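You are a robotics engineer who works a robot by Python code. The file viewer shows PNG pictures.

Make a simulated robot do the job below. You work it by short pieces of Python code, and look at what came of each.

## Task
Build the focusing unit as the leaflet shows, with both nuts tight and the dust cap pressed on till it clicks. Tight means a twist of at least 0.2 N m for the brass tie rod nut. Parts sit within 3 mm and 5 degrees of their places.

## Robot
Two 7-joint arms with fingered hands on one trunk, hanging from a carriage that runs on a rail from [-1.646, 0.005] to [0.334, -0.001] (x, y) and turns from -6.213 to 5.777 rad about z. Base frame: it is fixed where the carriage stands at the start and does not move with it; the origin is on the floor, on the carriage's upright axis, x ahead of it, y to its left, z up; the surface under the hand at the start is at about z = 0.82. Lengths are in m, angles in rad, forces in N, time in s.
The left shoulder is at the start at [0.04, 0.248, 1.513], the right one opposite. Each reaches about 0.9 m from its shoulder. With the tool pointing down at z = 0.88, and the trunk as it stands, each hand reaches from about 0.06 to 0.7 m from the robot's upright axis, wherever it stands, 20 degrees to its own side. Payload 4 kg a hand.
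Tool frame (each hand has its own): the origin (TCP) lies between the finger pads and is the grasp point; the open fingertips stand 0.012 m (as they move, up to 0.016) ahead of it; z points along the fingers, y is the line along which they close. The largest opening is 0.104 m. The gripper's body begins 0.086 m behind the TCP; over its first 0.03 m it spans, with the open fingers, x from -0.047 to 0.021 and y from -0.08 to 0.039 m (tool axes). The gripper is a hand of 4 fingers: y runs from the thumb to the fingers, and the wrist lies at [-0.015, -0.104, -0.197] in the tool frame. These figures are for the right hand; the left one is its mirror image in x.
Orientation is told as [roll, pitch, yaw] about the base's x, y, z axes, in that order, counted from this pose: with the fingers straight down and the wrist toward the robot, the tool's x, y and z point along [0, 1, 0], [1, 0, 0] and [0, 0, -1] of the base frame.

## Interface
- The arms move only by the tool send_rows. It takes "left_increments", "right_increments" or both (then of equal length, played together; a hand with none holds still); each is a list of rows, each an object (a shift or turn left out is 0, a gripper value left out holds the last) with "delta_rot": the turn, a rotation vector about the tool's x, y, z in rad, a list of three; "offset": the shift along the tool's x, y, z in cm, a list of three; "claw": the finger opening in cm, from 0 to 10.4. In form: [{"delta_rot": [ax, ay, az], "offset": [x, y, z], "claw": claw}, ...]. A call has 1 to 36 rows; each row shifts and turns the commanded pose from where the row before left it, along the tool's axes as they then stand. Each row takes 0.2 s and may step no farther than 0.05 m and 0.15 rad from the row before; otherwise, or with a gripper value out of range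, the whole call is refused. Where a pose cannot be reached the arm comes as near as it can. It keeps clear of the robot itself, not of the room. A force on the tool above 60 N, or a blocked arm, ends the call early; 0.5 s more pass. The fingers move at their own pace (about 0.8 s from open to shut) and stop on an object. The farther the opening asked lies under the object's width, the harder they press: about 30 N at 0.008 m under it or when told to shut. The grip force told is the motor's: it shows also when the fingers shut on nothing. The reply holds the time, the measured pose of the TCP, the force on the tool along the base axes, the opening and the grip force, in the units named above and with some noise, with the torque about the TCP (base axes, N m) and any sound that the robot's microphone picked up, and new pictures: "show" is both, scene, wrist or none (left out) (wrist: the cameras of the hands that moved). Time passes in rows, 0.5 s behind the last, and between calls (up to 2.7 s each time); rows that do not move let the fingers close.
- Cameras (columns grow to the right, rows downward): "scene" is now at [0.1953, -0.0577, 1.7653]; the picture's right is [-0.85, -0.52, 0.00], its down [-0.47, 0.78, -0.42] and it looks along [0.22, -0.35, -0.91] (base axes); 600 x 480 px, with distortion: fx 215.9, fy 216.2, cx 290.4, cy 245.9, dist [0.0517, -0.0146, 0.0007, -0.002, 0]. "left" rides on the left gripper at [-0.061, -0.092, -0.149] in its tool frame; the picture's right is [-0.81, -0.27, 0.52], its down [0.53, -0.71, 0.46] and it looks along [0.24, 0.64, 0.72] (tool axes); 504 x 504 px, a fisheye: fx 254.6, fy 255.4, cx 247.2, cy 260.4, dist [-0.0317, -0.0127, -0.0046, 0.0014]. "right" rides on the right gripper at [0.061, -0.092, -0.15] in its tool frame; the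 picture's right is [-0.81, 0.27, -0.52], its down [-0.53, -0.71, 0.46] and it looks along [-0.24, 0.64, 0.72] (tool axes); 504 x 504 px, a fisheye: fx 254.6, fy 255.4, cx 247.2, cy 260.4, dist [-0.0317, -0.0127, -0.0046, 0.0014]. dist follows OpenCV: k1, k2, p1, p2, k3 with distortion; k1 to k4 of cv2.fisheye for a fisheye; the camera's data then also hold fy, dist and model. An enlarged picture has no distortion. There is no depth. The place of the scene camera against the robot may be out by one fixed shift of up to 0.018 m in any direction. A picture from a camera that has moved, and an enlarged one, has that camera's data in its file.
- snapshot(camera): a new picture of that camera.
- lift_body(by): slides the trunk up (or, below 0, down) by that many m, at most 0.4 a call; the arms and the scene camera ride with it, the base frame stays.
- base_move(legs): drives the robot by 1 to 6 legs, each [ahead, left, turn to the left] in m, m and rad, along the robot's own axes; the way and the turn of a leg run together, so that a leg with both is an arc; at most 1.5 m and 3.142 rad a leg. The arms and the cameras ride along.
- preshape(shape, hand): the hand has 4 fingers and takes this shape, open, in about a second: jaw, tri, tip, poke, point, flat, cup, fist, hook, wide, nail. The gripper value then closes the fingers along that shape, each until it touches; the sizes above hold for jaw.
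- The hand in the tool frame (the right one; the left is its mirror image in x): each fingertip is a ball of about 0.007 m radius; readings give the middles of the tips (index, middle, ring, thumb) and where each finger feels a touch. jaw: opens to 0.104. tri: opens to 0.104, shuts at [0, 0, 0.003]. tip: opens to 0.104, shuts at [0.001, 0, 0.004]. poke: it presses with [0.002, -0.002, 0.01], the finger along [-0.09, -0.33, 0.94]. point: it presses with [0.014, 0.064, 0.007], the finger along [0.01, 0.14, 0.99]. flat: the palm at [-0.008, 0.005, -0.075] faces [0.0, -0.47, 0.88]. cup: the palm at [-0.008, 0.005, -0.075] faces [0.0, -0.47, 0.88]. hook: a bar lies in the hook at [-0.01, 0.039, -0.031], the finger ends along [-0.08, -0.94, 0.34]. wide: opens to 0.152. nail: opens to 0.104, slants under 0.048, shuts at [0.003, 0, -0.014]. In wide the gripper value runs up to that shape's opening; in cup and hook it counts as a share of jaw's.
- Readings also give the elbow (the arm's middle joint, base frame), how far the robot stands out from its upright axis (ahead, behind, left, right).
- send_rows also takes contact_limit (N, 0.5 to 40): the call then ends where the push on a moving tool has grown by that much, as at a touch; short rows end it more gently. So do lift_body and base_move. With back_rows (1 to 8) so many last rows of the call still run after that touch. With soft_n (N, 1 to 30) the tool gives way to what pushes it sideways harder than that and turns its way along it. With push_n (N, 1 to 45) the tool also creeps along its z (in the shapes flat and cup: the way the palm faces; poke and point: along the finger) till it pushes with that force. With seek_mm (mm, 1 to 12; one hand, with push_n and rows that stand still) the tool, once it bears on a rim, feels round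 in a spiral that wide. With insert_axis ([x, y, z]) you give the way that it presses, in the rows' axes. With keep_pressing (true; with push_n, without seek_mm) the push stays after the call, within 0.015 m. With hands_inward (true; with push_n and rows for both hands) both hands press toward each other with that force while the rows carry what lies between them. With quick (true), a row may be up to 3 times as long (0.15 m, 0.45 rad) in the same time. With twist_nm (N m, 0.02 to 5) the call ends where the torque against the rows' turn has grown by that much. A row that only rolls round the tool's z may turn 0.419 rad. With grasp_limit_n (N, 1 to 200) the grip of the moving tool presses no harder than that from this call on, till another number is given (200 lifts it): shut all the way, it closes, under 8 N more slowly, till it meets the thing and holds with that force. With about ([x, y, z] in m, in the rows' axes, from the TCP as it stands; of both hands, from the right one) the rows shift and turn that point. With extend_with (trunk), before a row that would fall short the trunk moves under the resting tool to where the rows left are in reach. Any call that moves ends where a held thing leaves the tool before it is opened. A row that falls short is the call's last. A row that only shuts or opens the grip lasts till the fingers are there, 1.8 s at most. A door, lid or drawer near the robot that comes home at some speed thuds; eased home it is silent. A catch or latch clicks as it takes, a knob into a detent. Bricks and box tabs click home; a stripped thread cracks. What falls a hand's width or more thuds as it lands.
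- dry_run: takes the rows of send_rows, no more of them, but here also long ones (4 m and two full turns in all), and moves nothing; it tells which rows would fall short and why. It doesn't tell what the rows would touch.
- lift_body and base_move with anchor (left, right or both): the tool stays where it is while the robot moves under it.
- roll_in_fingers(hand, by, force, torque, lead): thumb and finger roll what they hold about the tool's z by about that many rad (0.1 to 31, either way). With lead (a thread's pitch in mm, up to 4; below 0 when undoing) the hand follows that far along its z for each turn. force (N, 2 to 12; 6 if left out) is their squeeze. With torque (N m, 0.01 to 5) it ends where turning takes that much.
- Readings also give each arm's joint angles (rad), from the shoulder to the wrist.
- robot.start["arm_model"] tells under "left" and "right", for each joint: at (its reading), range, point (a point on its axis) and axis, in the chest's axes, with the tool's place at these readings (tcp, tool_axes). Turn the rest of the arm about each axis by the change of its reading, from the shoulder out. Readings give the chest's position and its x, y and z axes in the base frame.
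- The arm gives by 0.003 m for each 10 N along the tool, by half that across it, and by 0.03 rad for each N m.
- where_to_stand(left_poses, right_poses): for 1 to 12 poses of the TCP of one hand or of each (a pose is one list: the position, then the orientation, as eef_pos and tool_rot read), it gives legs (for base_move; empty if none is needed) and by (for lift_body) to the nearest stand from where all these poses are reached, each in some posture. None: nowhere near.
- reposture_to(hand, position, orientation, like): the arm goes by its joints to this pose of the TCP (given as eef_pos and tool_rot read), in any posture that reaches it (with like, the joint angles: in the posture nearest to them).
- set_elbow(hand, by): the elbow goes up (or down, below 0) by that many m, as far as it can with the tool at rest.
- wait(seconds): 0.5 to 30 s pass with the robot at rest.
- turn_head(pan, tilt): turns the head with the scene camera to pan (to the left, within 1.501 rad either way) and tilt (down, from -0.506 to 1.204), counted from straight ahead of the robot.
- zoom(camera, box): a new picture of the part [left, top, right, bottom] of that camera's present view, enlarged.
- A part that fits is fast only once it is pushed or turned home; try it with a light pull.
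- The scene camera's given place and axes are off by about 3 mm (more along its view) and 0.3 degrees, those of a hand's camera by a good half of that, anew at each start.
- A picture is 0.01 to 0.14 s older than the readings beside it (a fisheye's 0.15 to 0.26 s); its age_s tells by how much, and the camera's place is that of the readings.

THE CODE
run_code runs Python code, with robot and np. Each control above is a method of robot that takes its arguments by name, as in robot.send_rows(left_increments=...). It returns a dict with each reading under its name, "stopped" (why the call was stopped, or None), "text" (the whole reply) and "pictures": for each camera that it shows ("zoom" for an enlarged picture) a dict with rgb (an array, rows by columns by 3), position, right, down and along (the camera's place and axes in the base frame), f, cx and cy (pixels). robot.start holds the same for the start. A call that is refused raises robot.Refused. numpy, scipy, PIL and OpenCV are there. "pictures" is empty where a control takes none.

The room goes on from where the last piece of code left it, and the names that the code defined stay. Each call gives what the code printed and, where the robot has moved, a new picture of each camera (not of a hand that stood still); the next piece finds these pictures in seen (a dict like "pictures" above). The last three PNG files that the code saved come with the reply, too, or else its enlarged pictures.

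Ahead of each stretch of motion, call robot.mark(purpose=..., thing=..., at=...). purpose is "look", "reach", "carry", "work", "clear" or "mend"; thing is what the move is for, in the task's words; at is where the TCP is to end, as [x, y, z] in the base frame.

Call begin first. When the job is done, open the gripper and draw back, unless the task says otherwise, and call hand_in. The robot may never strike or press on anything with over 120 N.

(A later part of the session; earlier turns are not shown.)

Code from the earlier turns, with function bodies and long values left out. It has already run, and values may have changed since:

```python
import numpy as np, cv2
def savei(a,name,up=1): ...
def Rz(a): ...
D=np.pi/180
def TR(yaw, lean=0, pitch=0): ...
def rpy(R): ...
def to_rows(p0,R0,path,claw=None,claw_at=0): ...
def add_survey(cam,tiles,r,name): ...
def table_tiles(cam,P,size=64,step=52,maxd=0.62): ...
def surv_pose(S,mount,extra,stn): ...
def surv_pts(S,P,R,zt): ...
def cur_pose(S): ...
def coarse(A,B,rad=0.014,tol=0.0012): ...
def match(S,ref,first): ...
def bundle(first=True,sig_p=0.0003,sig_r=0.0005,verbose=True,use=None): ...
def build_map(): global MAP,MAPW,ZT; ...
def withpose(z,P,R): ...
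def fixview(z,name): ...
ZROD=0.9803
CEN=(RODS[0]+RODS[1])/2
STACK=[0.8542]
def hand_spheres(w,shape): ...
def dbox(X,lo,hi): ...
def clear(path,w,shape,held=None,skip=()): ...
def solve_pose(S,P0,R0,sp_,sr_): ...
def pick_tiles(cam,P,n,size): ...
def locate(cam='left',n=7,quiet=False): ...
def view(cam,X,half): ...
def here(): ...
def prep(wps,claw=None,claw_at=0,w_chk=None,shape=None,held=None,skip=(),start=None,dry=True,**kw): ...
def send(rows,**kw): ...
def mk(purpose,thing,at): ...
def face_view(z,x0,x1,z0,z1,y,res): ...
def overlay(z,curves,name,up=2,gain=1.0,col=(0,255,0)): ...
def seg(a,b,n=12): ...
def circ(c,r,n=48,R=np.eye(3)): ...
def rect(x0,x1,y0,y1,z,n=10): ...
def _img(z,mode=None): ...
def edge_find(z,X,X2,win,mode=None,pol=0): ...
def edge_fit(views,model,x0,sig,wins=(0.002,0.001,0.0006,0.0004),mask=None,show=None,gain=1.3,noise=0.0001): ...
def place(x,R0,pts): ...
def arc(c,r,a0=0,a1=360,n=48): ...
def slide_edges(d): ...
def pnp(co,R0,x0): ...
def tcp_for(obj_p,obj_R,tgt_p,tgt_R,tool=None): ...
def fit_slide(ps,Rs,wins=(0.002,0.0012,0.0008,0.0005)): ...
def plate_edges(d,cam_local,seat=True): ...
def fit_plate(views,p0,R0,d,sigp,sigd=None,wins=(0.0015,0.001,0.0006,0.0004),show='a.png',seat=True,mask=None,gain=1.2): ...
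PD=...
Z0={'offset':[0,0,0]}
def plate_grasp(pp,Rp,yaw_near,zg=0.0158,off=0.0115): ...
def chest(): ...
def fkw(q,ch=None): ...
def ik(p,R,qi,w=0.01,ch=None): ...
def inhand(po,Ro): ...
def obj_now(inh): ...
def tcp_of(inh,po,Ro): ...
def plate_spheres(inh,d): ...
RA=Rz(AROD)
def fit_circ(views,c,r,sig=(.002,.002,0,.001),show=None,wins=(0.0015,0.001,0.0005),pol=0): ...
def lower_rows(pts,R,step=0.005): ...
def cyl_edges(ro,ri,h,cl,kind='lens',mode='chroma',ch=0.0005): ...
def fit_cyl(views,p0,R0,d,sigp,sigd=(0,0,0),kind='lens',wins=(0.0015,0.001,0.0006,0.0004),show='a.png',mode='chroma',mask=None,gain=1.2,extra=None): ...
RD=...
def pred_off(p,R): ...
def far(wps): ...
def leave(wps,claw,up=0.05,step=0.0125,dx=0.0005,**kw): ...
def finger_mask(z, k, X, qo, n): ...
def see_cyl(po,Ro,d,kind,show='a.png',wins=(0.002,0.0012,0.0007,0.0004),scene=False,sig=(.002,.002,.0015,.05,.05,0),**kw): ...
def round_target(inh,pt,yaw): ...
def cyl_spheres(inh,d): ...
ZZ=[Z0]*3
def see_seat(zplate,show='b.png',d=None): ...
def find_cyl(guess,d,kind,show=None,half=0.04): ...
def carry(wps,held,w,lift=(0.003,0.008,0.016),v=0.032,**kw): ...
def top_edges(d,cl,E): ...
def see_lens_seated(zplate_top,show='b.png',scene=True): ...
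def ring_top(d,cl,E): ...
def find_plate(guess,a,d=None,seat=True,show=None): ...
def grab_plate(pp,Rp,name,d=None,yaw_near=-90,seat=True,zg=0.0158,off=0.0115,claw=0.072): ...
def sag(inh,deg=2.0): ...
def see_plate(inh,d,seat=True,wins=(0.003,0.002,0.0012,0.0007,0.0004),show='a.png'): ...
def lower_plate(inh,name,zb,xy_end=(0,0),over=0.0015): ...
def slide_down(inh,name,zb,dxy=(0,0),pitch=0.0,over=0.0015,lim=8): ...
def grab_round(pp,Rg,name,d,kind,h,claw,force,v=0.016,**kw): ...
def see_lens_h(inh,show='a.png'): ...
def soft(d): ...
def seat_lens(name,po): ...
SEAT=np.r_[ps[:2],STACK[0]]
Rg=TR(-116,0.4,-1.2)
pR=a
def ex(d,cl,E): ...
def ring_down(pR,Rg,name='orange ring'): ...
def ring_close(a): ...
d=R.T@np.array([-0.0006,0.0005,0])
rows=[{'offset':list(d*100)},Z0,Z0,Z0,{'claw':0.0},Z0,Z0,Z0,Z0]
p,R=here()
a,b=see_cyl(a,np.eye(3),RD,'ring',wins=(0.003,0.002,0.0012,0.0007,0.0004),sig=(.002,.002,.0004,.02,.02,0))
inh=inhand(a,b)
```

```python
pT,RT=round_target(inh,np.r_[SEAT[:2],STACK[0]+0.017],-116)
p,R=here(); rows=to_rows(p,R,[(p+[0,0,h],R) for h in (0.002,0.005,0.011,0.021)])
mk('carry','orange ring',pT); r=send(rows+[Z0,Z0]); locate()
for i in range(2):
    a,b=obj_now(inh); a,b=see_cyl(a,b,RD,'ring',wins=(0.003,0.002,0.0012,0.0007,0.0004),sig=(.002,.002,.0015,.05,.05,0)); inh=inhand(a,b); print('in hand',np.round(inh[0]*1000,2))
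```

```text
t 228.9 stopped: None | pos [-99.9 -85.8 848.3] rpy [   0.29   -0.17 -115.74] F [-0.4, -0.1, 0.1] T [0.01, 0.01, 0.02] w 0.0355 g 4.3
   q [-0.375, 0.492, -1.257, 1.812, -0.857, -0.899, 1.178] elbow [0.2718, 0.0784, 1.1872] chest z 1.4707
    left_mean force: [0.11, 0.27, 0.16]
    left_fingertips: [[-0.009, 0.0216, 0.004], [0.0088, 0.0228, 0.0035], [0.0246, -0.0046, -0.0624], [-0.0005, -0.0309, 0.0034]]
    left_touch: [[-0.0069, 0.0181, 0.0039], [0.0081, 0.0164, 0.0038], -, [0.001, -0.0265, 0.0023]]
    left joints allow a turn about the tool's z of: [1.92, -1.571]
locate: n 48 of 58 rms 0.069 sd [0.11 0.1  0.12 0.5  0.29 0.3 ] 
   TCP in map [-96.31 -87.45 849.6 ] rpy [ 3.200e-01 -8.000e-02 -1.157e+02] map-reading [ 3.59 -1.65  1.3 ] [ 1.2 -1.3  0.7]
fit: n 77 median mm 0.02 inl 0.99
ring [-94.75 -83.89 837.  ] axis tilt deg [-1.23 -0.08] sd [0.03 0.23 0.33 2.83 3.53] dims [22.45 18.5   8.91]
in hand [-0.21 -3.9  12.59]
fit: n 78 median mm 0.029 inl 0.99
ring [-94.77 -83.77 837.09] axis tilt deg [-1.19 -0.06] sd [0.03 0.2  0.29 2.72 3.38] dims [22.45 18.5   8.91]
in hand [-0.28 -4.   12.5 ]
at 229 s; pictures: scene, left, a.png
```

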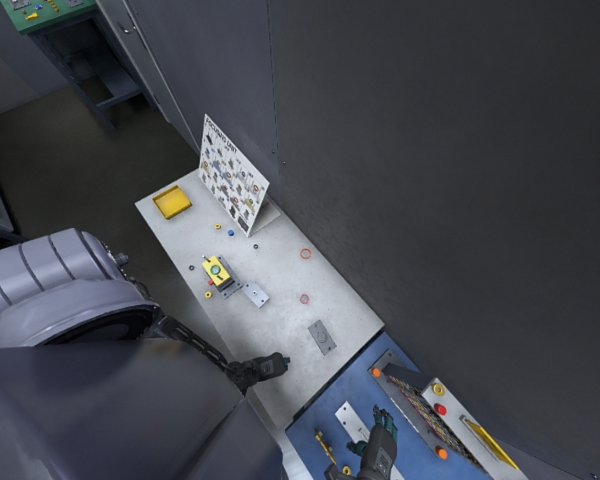

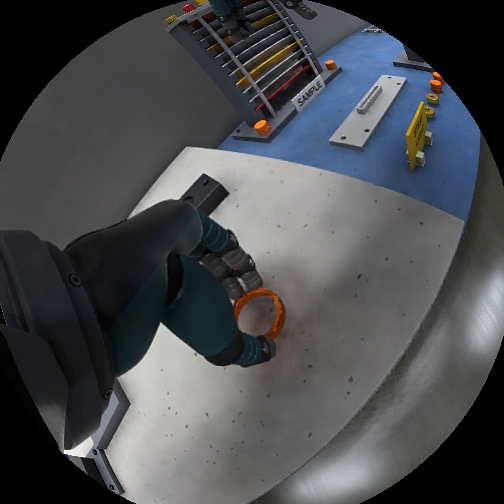

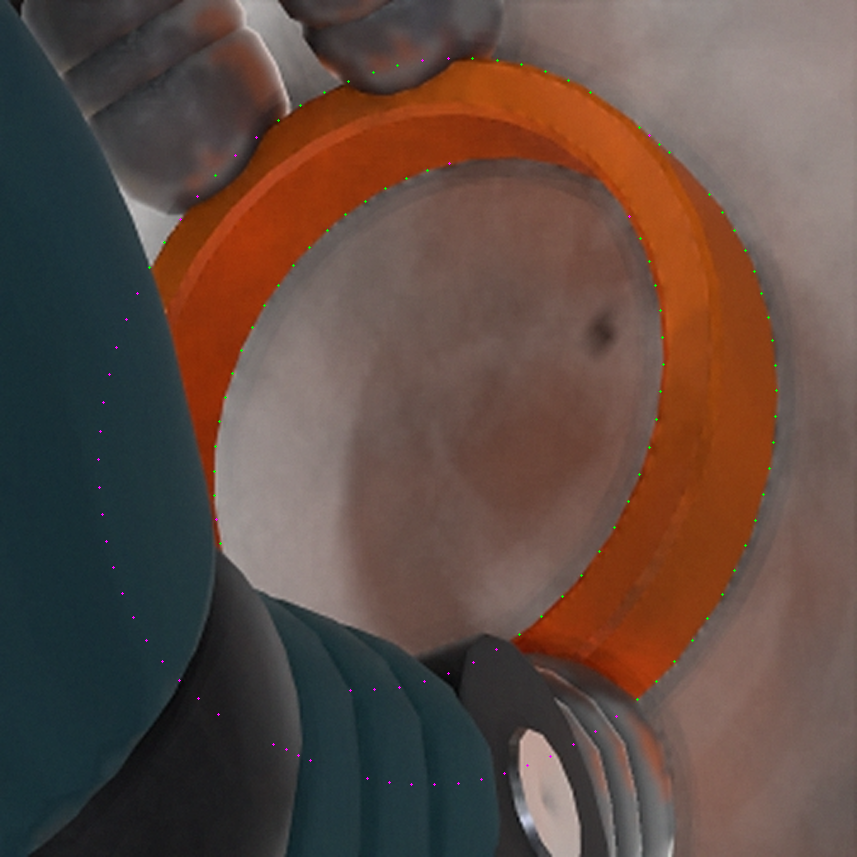

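```python
pT,RT=round_target(inh,np.r_[SEAT[:2],STACK[0]+0.017],-116); held=cyl_spheres(inh,RD)
rows=carry([(np.array([0.03,0.004,0.015]),None),(np.r_[0.14,-0.058,0.885],RT)],held,0.04,lift=(0.002,),v=0.034,blend=0.04)
r=send(rows[:-1]); locate()
a,b=obj_now(inh); a,b=see_cyl(a,b,RD,'ring',wins=(0.003,0.002,0.0012,0.0007,0.0004),sig=(.002,.002,.0015,.05,.05,0)); inh=inhand(a,b); print('in hand',np.round(inh[0]*1000,2))
pT,RT=round_target(inh,np.r_[SEAT[:2],STACK[0]+0.017],-116)
wps=[(np.r_[0.25,-0.028,pT[2]+0.012],RT),(np.r_[pT[0]+0.014,-0.06,pT[2]+0.016],RT),(pT+[0,0,0.012],RT),(pT,RT)]
rows=carry(wps,held,0.04,lift=(0.002,),v=0.026,blend=0.025)
```

```text
rows 13 {'table': (np.float64(16.1), 0.0, 43)} every row is in reach
t 231.4 stopped: None | pos [139.6 -57.1 886.8] rpy [  -0.69   -0.97 -116.31] F [-0.3, -0.6, -0.8] T [0.01, 0.02, -0.02] w 0.0355 g 4.1
   q [-0.571, 1.204, -1.1, 2.082, -1.14, -0.679, 1.752] elbow [0.4404, 0.0485, 1.3404] chest z 1.4708
    left_mean force: [-0.28, -0.17, -0.01]
    left_fingertips: [[-0.0079, 0.0219, 0.0046], [0.0088, 0.0228, 0.0035], [0.0246, -0.0046, -0.0624], [0.0006, -0.031, 0.0033]]
    left_touch: [[-0.0075, 0.0171, 0.0039], [0.0088, 0.0179, 0.0045], -, [0.0026, -0.0252, 0.0032]]
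    left joints allow a turn about the tool's z of: [0.873, -3.491]
locate: n 116 of 149 rms 0.083 sd [0.06 0.04 0.05 0.12 0.14 0.11] 
   TCP in map [140.97 -57.41 888.27] rpy [  -0.64   -0.95 -116.42] map-reading [ 1.37 -0.31  1.47] [ 0.1 -0.9 -1.8]
fit: n 77 median mm 0.028 inl 0.99
ring [142.37 -54.25 875.12] axis tilt deg [-0.03  0.6 ] sd [0.03 0.21 0.29 2.72 3.29] dims [22.45 18.5   8.91]
in hand [-1.000e-02 -3.660e+00  1.308e+01]
rows 16 {'rodA': (np.float64(11.9), 13.0, 36), 'rodB': (np.float64(15.4), 10.75, 28), 'stack': (np.float64(18.8), 13.0, 47)} every row is in reach
at 231 s; pictures: scene, left, a.png
```

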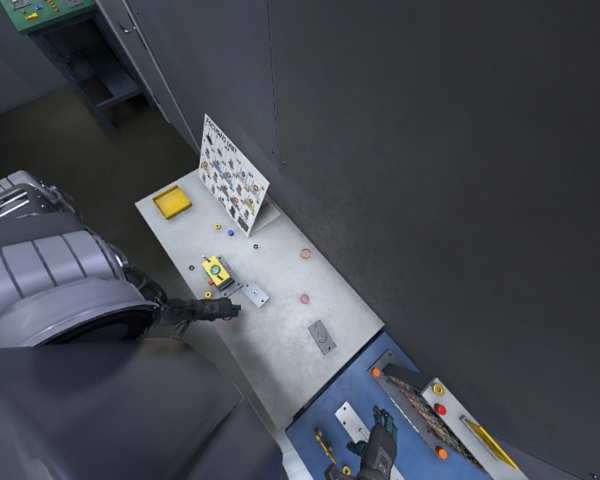

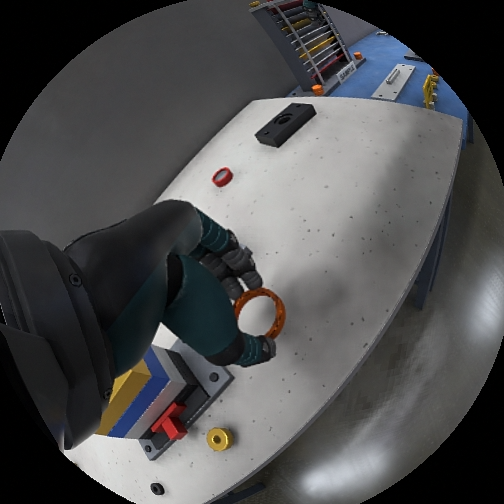

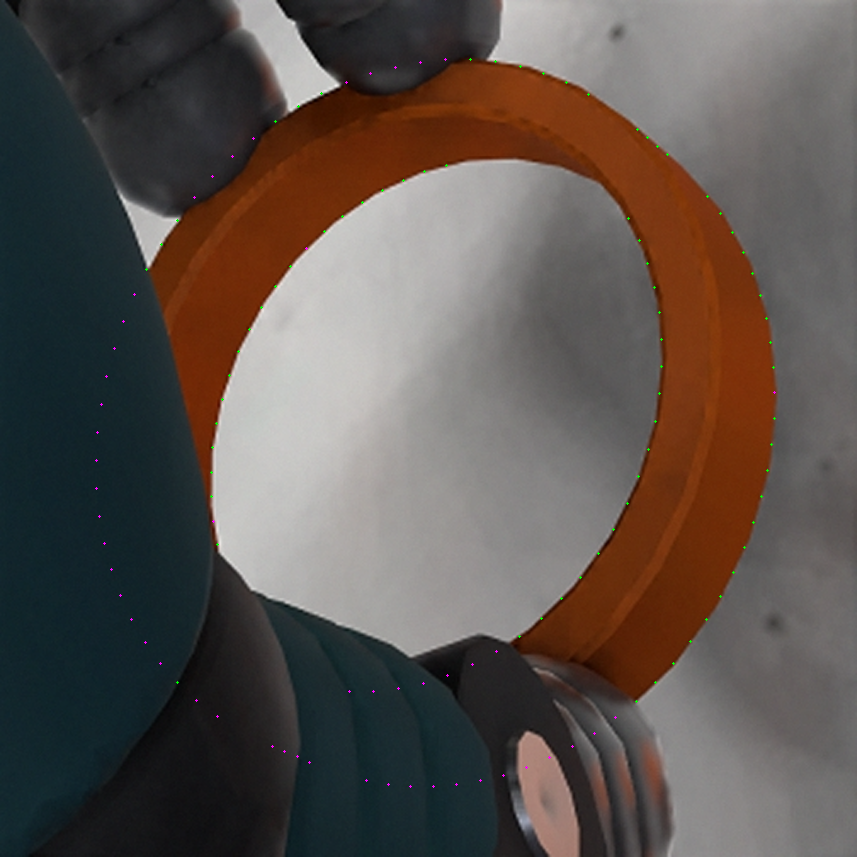

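```python
mk('carry','orange ring',pT); r=send(rows); locate()
a,b=obj_now(inh); a,b=see_cyl(a,b,RD,'ring',wins=(0.003,0.002,0.0012,0.0007,0.0004),sig=(.002,.002,.0005,.05,.05,0)); inh=inhand(a,b); print('in hand',np.round(inh[0]*1000,2))
pl=see_lens_seated(STACK[0],scene=False); print('ring-lens',np.round((a-pl)*1000,2))
```

```text
t 234.7 stopped: None | pos [ 290.4 -112.5  949. ] rpy [  -0.57   -0.52 -115.97] F [-0.4, 0.7, -0.7] T [0.01, -0.01, -0.02] w 0.036 g 4.1
   q [-0.593, 1.705, -1.002, 2.131, -1.393, -0.625, 2.393] elbow [0.4756, -0.0367, 1.4764] chest z 1.4708
    left_mean force: [0.21, 0.03, 0.29]
    left_fingertips: [[-0.0095, 0.0217, 0.0045], [0.0088, 0.0228, 0.0035], [0.0246, -0.0046, -0.0624], [-0.0002, -0.0305, 0.0031]]
    left_touch: [[-0.0066, 0.0164, 0.0036], [0.0082, 0.0176, 0.0036], -, [0.0017, -0.0269, 0.0029]]
    left joints allow a turn about the tool's z of: [1.047, -3.142]
locate: n 243 of 310 rms 0.07 sd [0.03 0.02 0.02 0.07 0.05 0.04] 
   TCP in map [ 291.78 -113.38  949.3 ] rpy [  -0.51   -0.56 -115.94] map-reading [ 1.38 -0.88  0.3 ] [-1.2 -0.7  0.5]
fit: n 74 median mm 0.041 inl 0.97
ring [ 293.05 -109.78  936.75] axis tilt deg [ 0.16 -0.18] sd [0.03 0.22 0.31 2.94 3.94] dims [22.45 18.5   8.91]
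in hand [-0.32 -3.92 12.52]
fit: n 34 median mm 0.025 inl 1.0
lens [ 293.76 -112.23  915.36] axis tilt deg [ 1.21 -0.01] sd [0.09 0.42 0.54 6.7  8.05] dims [17.93 13.88 13.67]
ring-lens [-0.71  2.45 21.39]
at 235 s; pictures: scene, left, a.png, b.png
```

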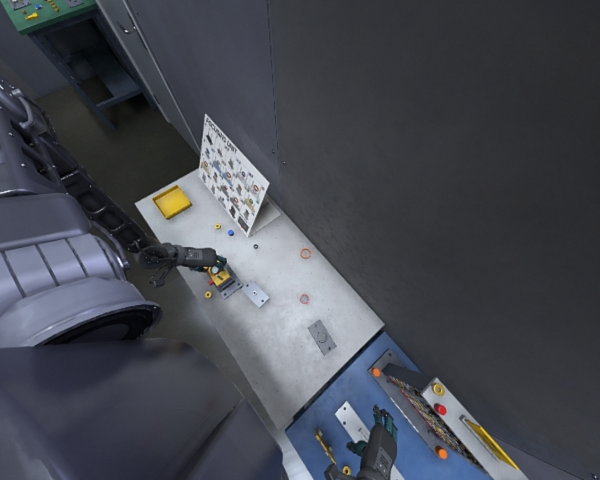

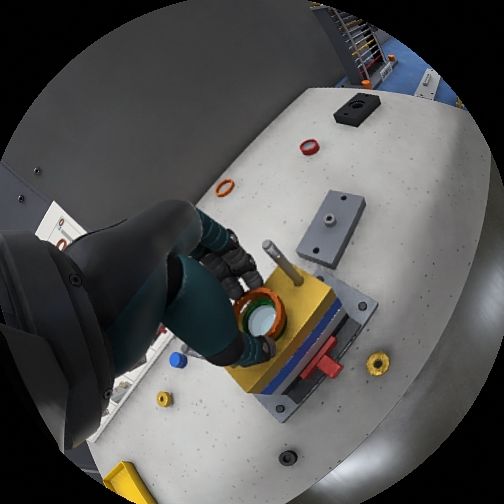

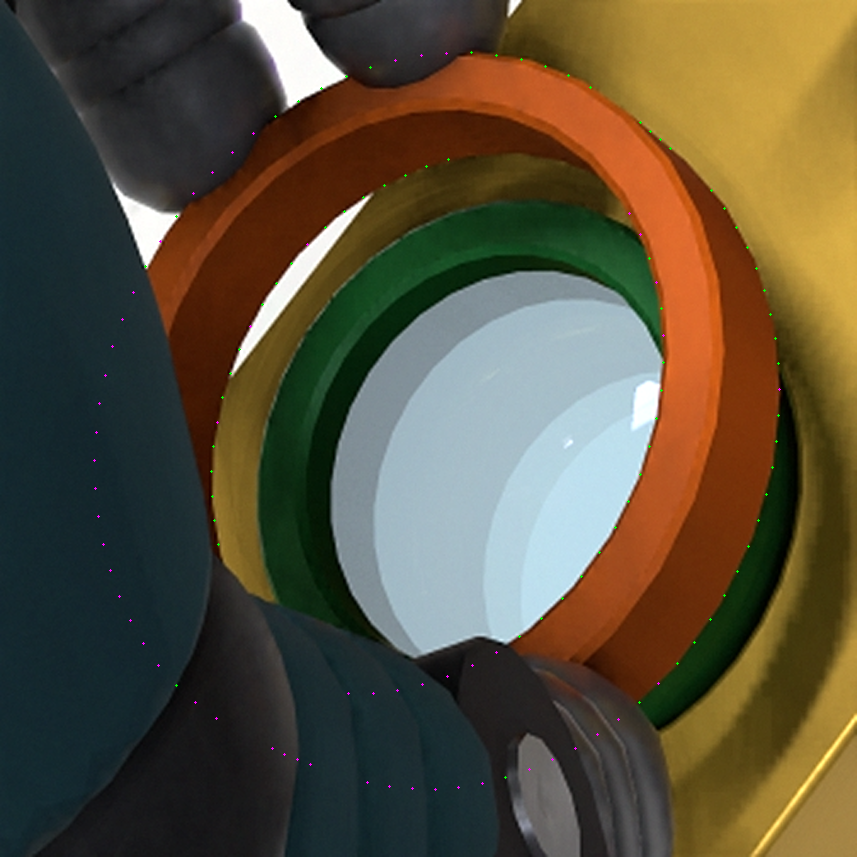

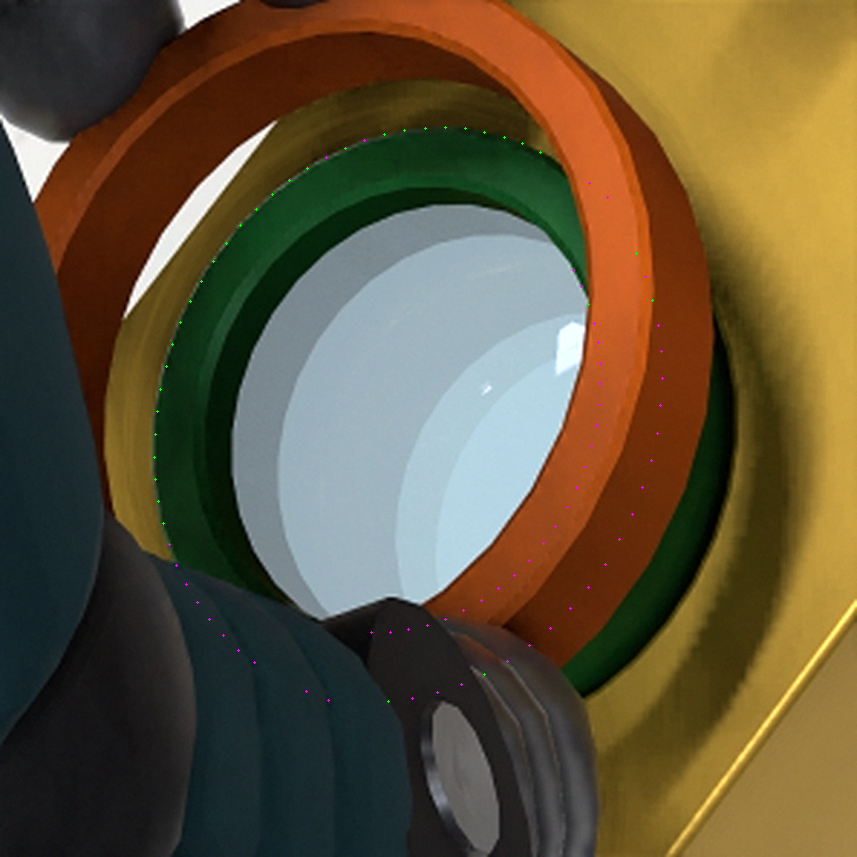

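```python
def ring_place(a,pl):
    global inh
    p,R=here(); d=soft(pl-a)+[0,0,-(a[2]-STACK[0]-0.0125)]
    mk('carry','orange ring',p+d-[0,0,0.012]); r=send(lower_rows([(p+d,0.0018)],R)+ZZ); locate()
    a,b=obj_now(inh); a,b=see_cyl(a,b,RD,'ring',wins=(0.002,0.0012,0.0007,0.0004),sig=(.002,.002,.0002,.05,.05,0)); inh=inhand(a,b); print('ring-lens',np.round((a-pl)*1000,2))
    if np.linalg.norm((a-pl)[:2])>0.0008: return a
    return ring_lower(a,pl)
def ring_lower(a,pl):
    p,R=here(); d=soft(pl-a)*0.9; h=a[2]-STACK[0]
    rows=lower_rows([(p+d-[0,0,h-0.0105],0.0012),(p+d-[0,0,h-0.006],0.0013),(p+d-[0,0,h+0.002],0.002)],R)
    r=send(rows+ZZ,contact_limit=2.5); locate(); a,b=obj_now(inh); print('by the hand: over plate',round((a[2]-STACK[0])*1000,2),np.round((a-pl)[:2]*1000,2))
    savei(np.clip(np.asarray(view('left',a+[0,0,0.005],0.033)['rgb'])*1.4,0,255),'b.png',1.5); return a
pl=pl+[0.0001,-0.0001,0]
a=ring_place(a,pl)
```

```text
t 236.0 stopped: None | pos [ 290.8 -113.9  945. ] rpy [  -0.57   -0.52 -115.97] F [-0.3, 0.3, -0.5] T [-0.02, 0.01, 0.01] w 0.036 g 4.4
   q [-0.59, 1.689, -0.997, 2.115, -1.396, -0.613, 2.393] elbow [0.4775, -0.0367, 1.4711] chest z 1.4708
    left_mean force: [0.25, 0.32, 0.15]
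    left_fingertips: [[-0.0095, 0.0217, 0.0045], [0.0088, 0.0228, 0.0035], [0.0246, -0.0046, -0.0624], [-0.0002, -0.0305, 0.0031]]
    left_touch: [[-0.0069, 0.0168, 0.0038], [0.008, 0.018, 0.0039], -, [0.0009, -0.0256, 0.003]]
    left joints allow a turn about the tool's z of: [1.047, -3.142]
locate: n 245 of 312 rms 0.074 sd [0.03 0.02 0.02 0.07 0.05 0.04] 
   TCP in map [ 292.8  -114.86  945.02] rpy [  -0.52   -0.55 -115.93] map-reading [ 2.   -0.96  0.02] [-0.9 -0.6  0.7]
fit: n 72 median mm 0.028 inl 0.97
ring [ 294.09 -111.24  932.45] axis tilt deg [ 0.06 -0.4 ] sd [0.03 0.12 0.17 2.18 3.66] dims [22.45 18.5   8.91]
ring-lens [ 0.24  1.09 17.09]
at 236 s; pictures: scene, left, a.png
```

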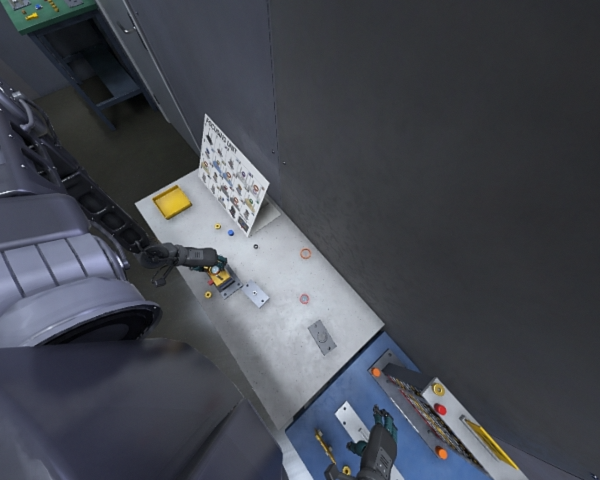

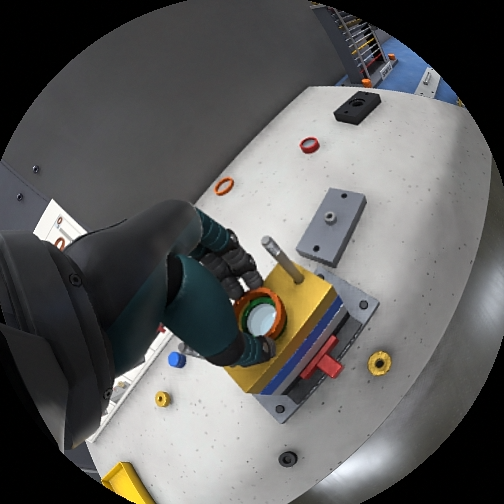

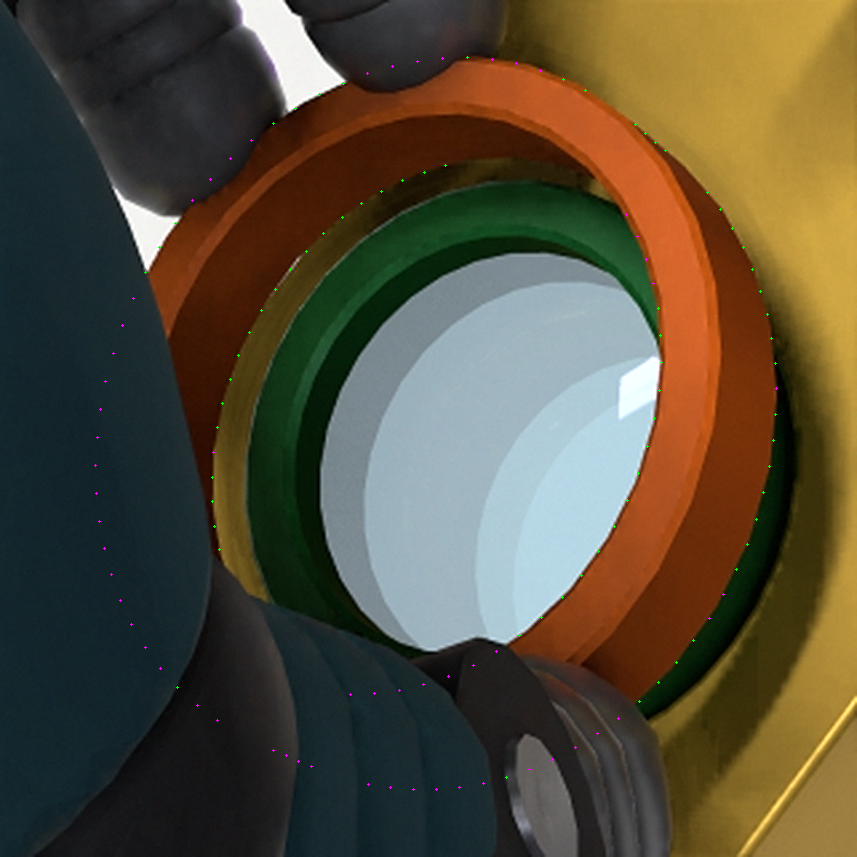

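```python
p,R=here(); d=np.r_[(pl-a)[:2]*0.95,-0.0015]
r=send(lower_rows([(p+d,0.001)],R)+ZZ); locate(); a,b=obj_now(inh); print('ring-lens',np.round((a-pl)*1000,2))
if np.linalg.norm((a-pl)[:2])<0.0007: a=ring_lower(a,pl)
```

```text
t 237.1 stopped: None | pos [ 291.4 -114.2  944. ] rpy [  -0.57   -0.52 -115.97] F [0.7, -0.3, 0.6] T [0.03, 0.0, -0.01] w 0.036 g 4.5
   q [-0.59, 1.686, -0.995, 2.114, -1.393, -0.607, 2.389] elbow [0.4768, -0.0334, 1.4683] chest z 1.4708
    left_mean force: [-0.21, 0.27, 0.06]
    left_fingertips: [[-0.0095, 0.0217, 0.0045], [0.0088, 0.0228, 0.0035], [0.0246, -0.0046, -0.0624], [-0.0002, -0.0305, 0.0031]]
    left_touch: [[-0.007, 0.0168, 0.0042], [0.0074, 0.0182, 0.0039], -, [0.0013, -0.026, 0.0028]]
    left joints allow a turn about the tool's z of: [1.047, -3.142]
locate: n 242 of 310 rms 0.081 sd [0.03 0.02 0.02 0.07 0.05 0.04] 
   TCP in map [ 292.06 -115.64  944.04] rpy [  -0.51   -0.56 -115.93] map-reading [ 0.66 -1.44  0.04] [-1.1 -0.7  0.7]
ring-lens [-0.5   0.31 16.11]
t 239.8 stopped: stopped in row 11 (left hand): the force on the tool changed by as much as was asked; the commanded pose now lies on the row's line, as far along as the tool got | pos [ 292.  -114.2  931.6] rpy [  -0.57   -0.52 -116.08] F [0.2, 0.8, 1.1] T [-0.04, -0.02, 0.01] w 0.0365 g 5.1
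   q [-0.585, 1.644, -0.986, 2.077, -1.405, -0.585, 2.386] elbow [0.4783, -0.0258, 1.458] chest z 1.4708
    left_fingertips: [[-0.0085, 0.0212, 0.0042], [0.0088, 0.0228, 0.0035], [0.0246, -0.0046, -0.0624], [-0.0002, -0.0305, 0.0031]]
    left_touch: [[-0.0076, 0.0175, 0.0045], [0.0078, 0.0179, 0.0039], -, [0.0014, -0.0268, 0.0038]]
    left joints allow a turn about the tool's z of: [0.873, -3.142]
    stopped in row 11 (left hand): the force on the tool changed by as much as was asked; the commanded pose now lies on the row's line, as far along as the tool got
locate: n 197 of 247 rms 0.067 sd [0.03 0.02 0.02 0.08 0.05 0.05] 
   TCP in map [ 292.68 -116.07  932.5 ] rpy [  -0.51   -0.52 -115.95] map-reading [ 0.68 -1.87  0.9 ] [-0.6 -0.9  2.2]
by the hand: over plate -0.13 [ 0.12 -0.11]
at 240 s; pictures: scene, left, b.png
```

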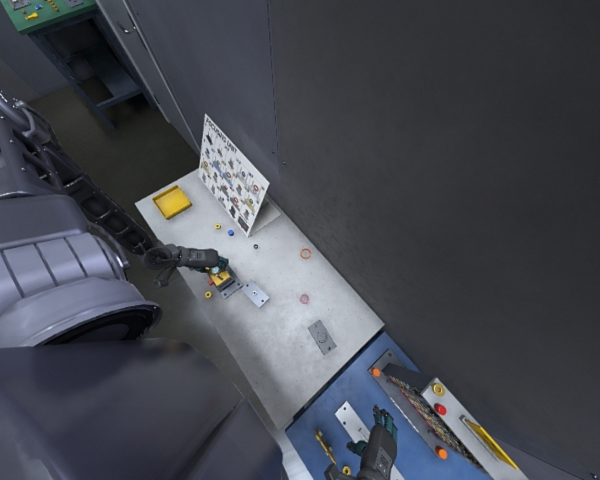

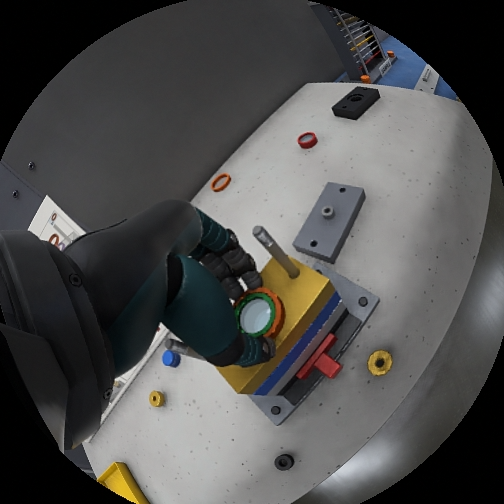

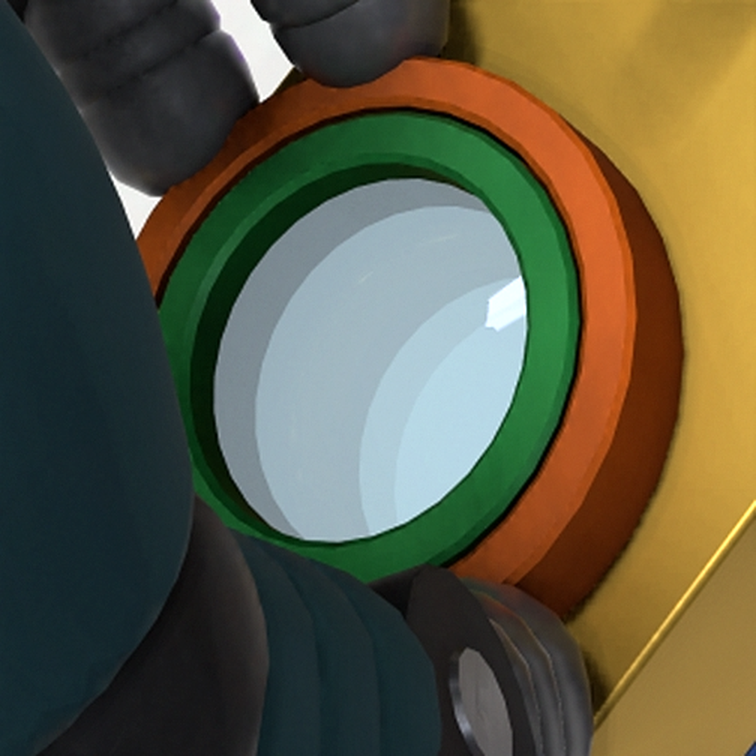

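```python
pp,Rp=find_plate((-0.135,-0.275),-6,show='a.png')
z=view('scene',pp+[0,0,0.01],0.085)
pp,Rp,dd=fit_plate([z],pp,Rp,PD,[.004,.004,0,0,0,.05],sigd=[.01,.004,0,.002,.001,.001],wins=(0.012,0.008,0.004,0.002,0.001,0.0006),show='b.png')
```

```text
fit: n 237 median mm 0.114 inl 0.71
plate [-135.   -276.41  820.56] ypr [-7.09  0.    0.  ] sd [0.03 0.02 0.   0.   0.   0.55] dims [53.58 27.59 21.56 43.79  4.63 18.56]
fit: n 235 median mm 0.057 inl 0.85
plate [-134.76 -276.19  820.56] ypr [-7.06  0.    0.  ] sd [0.02 0.01 0.   0.   0.   0.45] dims [53.8  27.92 21.56 43.78  4.97 18.76]
at 240 s; pictures: a.png, b.png
```

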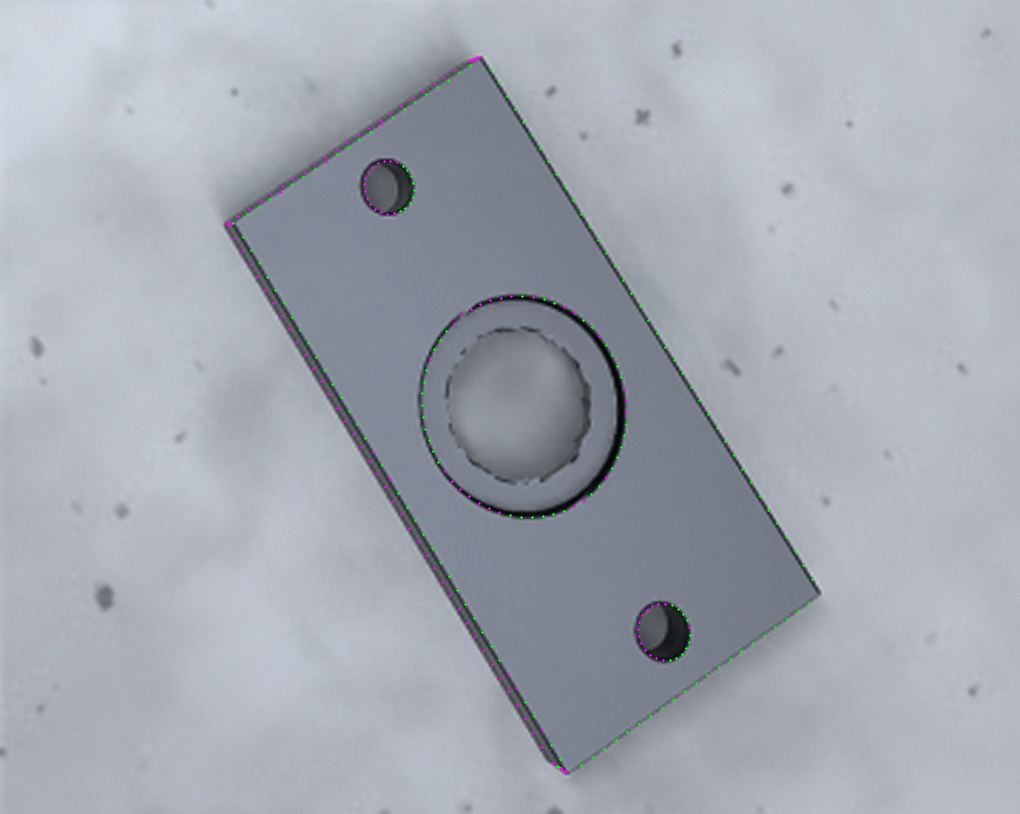

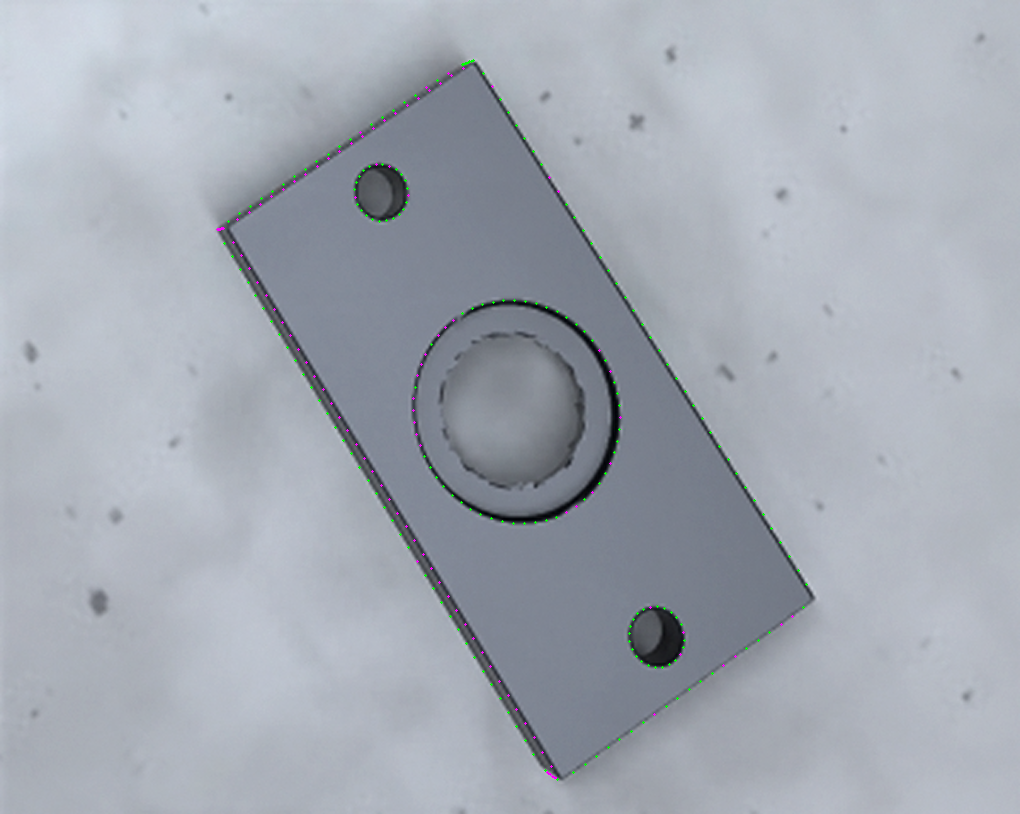

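```python
for off in (0,0.002,0.004):
    pE=np.r_[CEN-[off,0],STACK[0]+0.0158]
    print(off,clear([(pE+[0,0,0.05],TR(-90)),(pE-[0,0,0.001],TR(-90))],0.05,'tri'),clear([(pE+[0,0,0.05],TR(-90)),(pE,TR(-90))],0.072,'tri'))
pg,Rg=plate_grasp(pp,Rp,-97,0.0158,0.002); print(np.round(pg*1000,1))
rows=leave([(np.array([-0.008,-0.002,0.075]),None),(np.r_[0.19,-0.14,1.006],TR(-112)),(pg+[0.04,0.015,0.08],Rg),(pg+[0,0,0.035],Rg)],0.072,up=0.04,dx=-0.0005,blend=0.03)
```

```text
0 {'rodA': (np.float64(1.8), 1.0, 36), 'rodB': (np.float64(30.7), 1.0, 19), 'stack': (np.float64(5.6), 1.0, 29)} {'rodA': (np.float64(1.9), 1.0, 36), 'rodB': (np.float64(31.2), 1.0, 19), 'stack': (np.float64(13.0), 1.0, 29)}
0.002 {'rodA': (np.float64(3.7), 1.0, 36), 'rodB': (np.float64(29.2), 1.0, 19), 'stack': (np.float64(5.6), 1.0, 29)} {'rodA': (np.float64(3.7), 1.0, 36), 'rodB': (np.float64(29.8), 1.0, 19), 'stack': (np.float64(13.0), 1.0, 29)}
0.004 {'rodA': (np.float64(5.5), 1.0, 35), 'rodB': (np.float64(27.8), 1.0, 19), 'stack': (np.float64(5.6), 1.0, 29)} {'rodA': (np.float64(5.5), 1.0, 35), 'rodB': (np.float64(28.4), 1.0, 19), 'stack': (np.float64(13.0), 1.0, 29)}
[-136.7 -275.9  836.4]
rows 22 {'rodA': (np.float64(6.6), 0.0, 36), 'rodB': (np.float64(20.9), 7.75, 25), 'stack': (np.float64(5.2), 0.0, 25)} every row is in reach
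at 240 s; pictures: scene
```

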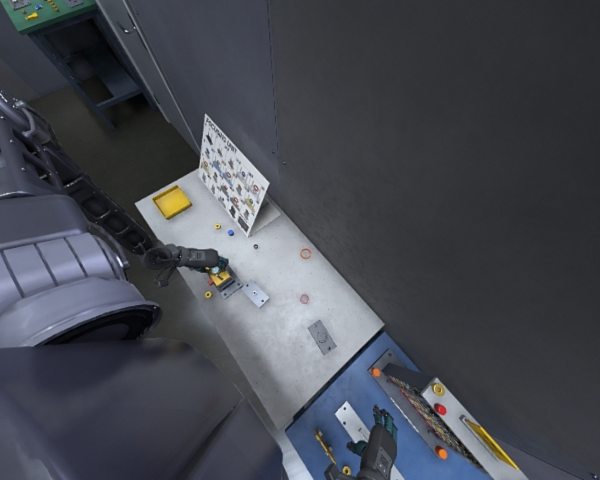

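```python
pg,Rg=plate_grasp(pp,Rp,-97,0.0158,0.003)
rows=leave([(np.array([-0.008,-0.002,0.075]),None),(np.r_[0.19,-0.14,1.006],TR(-112)),(pg+[0.04,0.015,0.08],Rg),(pg+[0,0,0.033],Rg)],0.072,up=0.04,dx=-0.0005,blend=0.03)
mk('clear','orange ring',[0.285,-0.118,1.008]); r=send(rows[:7],grasp_limit_n=30)
mk('reach','black plate',pg); r=send(rows[7:]+[Z0,Z0]); locate()
z=view('left',pp+[0,0,0.01],0.065); pp,Rp,_=fit_plate([z],pp,Rp,PD,[.003,.003,0,0,0,.03],wins=(0.002,0.001,0.0006,0.0004),show='a.png',mask=finger_mask)
pg,Rg=plate_grasp(pp,Rp,-97,0.0158,0.003); print(np.round((here()[0]-pg)*1000,1))
z=view('scene',[*CEN,0.92],0.06); savei(np.clip(np.asarray(z['rgb'])*1.1,0,255),'b.png',1.3)
```

```text
rows 22 {'rodA': (np.float64(6.6), 0.0, 36), 'rodB': (np.float64(20.9), 7.75, 25), 'stack': (np.float64(5.2), 0.0, 25), 'table': (np.float64(38.9), 20.0, 29)} every row is in reach
t 242.3 stopped: None | pos [ 286.4 -115.5  988.8] rpy [  -0.57   -0.4  -115.97] F [0.0, 0.0, -0.8] T [-0.01, 0.04, -0.02] w 0.0744 g 0.2
   q [-0.579, 1.848, -1.042, 2.257, -1.361, -0.686, 2.409] elbow [0.4737, -0.0603, 1.5142] chest z 1.4708
    left_fingertips: [[-0.0089, 0.0429, 0.0042], [0.0073, 0.0435, 0.004], [0.0253, -0.007, -0.0551], [-0.0003, -0.0437, 0.0033]]
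    left joints allow a turn about the tool's z of: [1.745, -2.793]
t 245.9 stopped: None | pos [-140.3 -273.8  869.7] rpy [  0.11  -0.11 -97.29] F [0.0, 0.0, 0.2] T [0.02, -0.02, 0.0] w 0.0744 g 0.0
   q [-0.126, 0.19, -1.08, 1.653, -0.602, -1.075, 1.11] elbow [0.1844, 0.0021, 1.1477] chest z 1.4705
    left_mean force: [0.25, 0.42, -0.59]
    left_fingertips: [[-0.0089, 0.0429, 0.0042], [0.0073, 0.0435, 0.004], [0.0253, -0.007, -0.0551], [-0.0003, -0.0437, 0.0033]]
    left joints allow a turn about the tool's z of: [4.538, -0.698]
locate: n 63 of 78 rms 0.072 sd [0.04 0.1  0.09 0.39 0.16 0.15] 
   TCP in map [-137.96 -275.13  869.84] rpy [ 8.00e-02 -1.50e-01 -9.72e+01] map-reading [ 2.34 -1.33  0.14] [-0.6  0.7  1.5]
fit: n 193 median mm 0.091 inl 0.95
plate [-134.83 -275.91  820.56] ypr [-6.92  0.    0.  ] sd [0.02 0.03 0.   0.   0.   0.69] dims [53.58 27.59 21.56 43.79  4.63 18.56]
[-0.2  0.4 33.5]
at 246 s; pictures: scene, left, a.png, b.png
```

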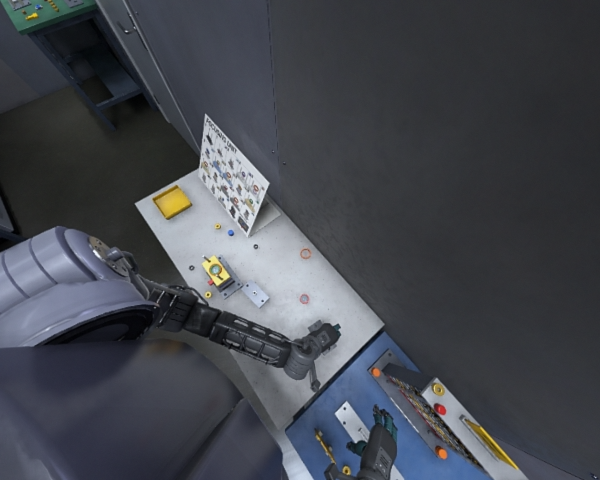

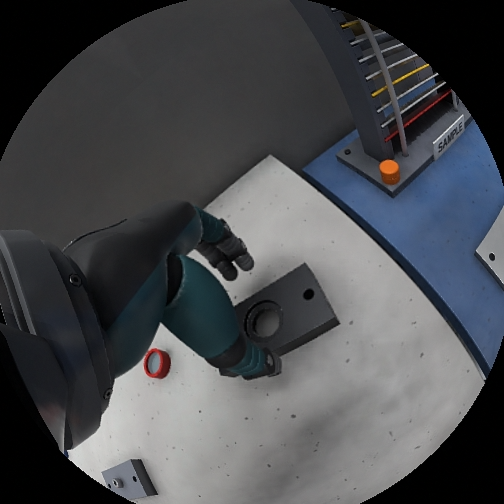

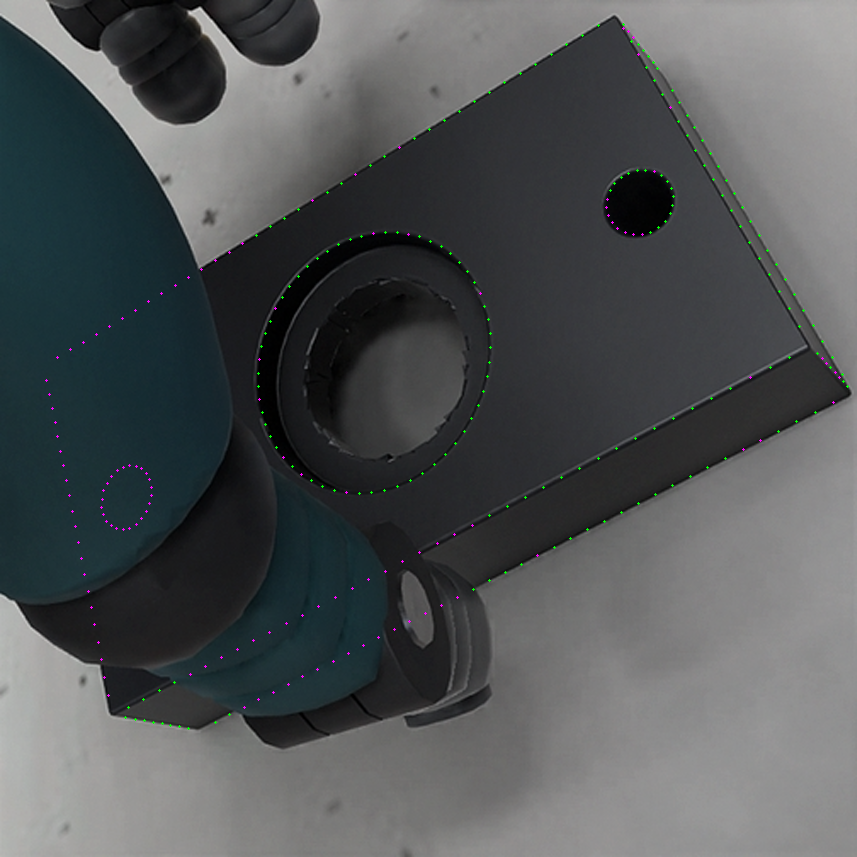

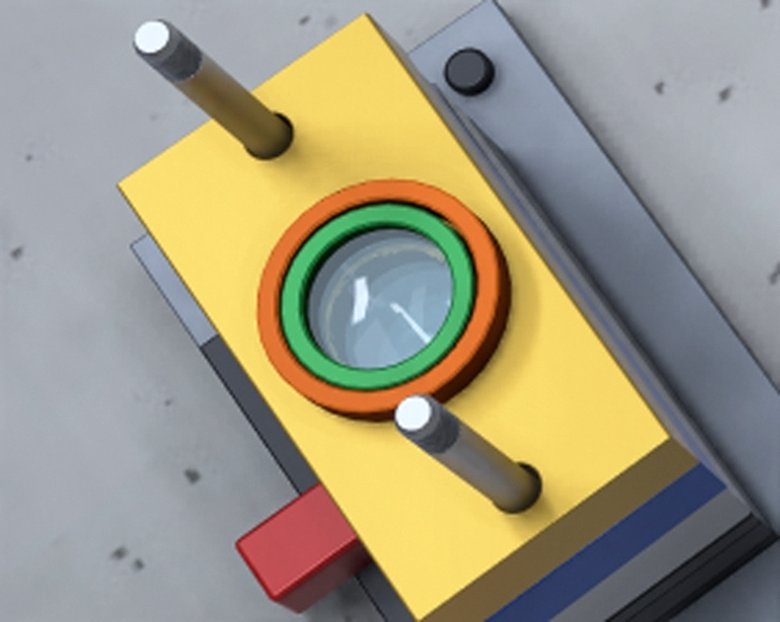

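```python
inh=grab_plate(pp,Rp,'black plate',yaw_near=-97,off=0.003)
if inh[1][0,0]<0: inh=(inh[0],inh[1]@Rz(np.pi))
z=view('scene',[*CEN,0.925],0.03)
ar,br,_=fit_cyl([z],np.r_[SEAT[:2],STACK[0]],np.eye(3),RD,[.002,.002,0,0,0,0],kind='ring',wins=(0.0015,0.001,0.0006),show='a.png',extra=lambda d,cl,E:E[:4])
print('ring-CEN',np.round((ar[:2]-CEN)*1000,2))
pT,RT=tcp_of(inh,np.r_[CEN,ZROD+0.007],RA); print(np.round(pT*1000,1),np.round(np.array(rpy(RT))/D,2))
held=plate_spheres(inh,PD)
wps=[(np.array([0.015,0.006,0.06]),None),(np.r_[0.15,-0.19,pT[2]-0.006],RT),(pT+[-0.035,-0.02,0.012],RT),(pT+[0,0,0.008],RT),(pT,RT)]
rows=carry(wps,held,0.05,v=0.034,blend=0.04)
```

```text
rows 4 clear {'table': (np.float64(5.8), 4.0, 29)} every row is in reach
t 249.1 stopped: None | pos [-141.8 -274.4  836.6] rpy [  0.11   0.   -96.83] F [0.0, 0.7, 0.2] T [0.04, 0.03, -0.02] w 0.0436 g 29.3
   q [-0.117, 0.161, -1.073, 1.529, -0.635, -0.998, 1.171] elbow [0.1741, -0.0042, 1.146] chest z 1.4705
    left_mean force: [-0.13, -0.1, 0.02]
    left_fingertips: [[-0.0081, 0.0296, 0.0035], [0.0096, 0.0293, 0.0035], [0.0247, -0.0071, -0.0611], [-0.0002, -0.0347, 0.0023]]
    left_touch: [[-0.0083, 0.0258, 0.0037], [0.0088, 0.0251, 0.0028], -, [-0.0004, -0.0294, 0.0033]]
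    left joints allow a turn about the tool's z of: [1.571, -0.698]
locate: n 55 of 63 rms 0.065 sd [0.04 0.08 0.08 0.36 0.16 0.18] 
   TCP in map [-137.09 -275.7   836.88] rpy [ 6.000e-02 -5.000e-02 -9.677e+01] map-reading [ 4.71 -1.3   0.28] [-0.8  1.   1.1]
fit: n 169 median mm 0.059 inl 0.95
plate [-134.47 -273.28  821.06] ypr [-6.17 -0.06  0.1 ] sd [0.03 0.06 0.07 1.77 1.12 0.76] dims [53.58 27.59 21.56 43.79  4.63 18.56]
in hand [ 2.31 -2.73 15.82]
fit: n 68 median mm 0.071 inl 1.0
ring [ 294.11 -112.85  920.06] axis tilt deg [0. 0.] sd [0.03 0.03 0.   0.   0.  ] dims [22.45 18.5   8.91]
ring-CEN [ 0.6  -0.93]
[ 291.2 -114.6 1003.1] [  0.    -0.15 -90.64]
rows 23 {'rodA': (np.float64(3.4), 20.0, 124), 'rodB': (np.float64(3.5), 20.0, 40), 'table': (np.float64(0.4), 0.0, 37)} every row is in reach
at 249 s; pictures: scene, left, b.png, a.png
```

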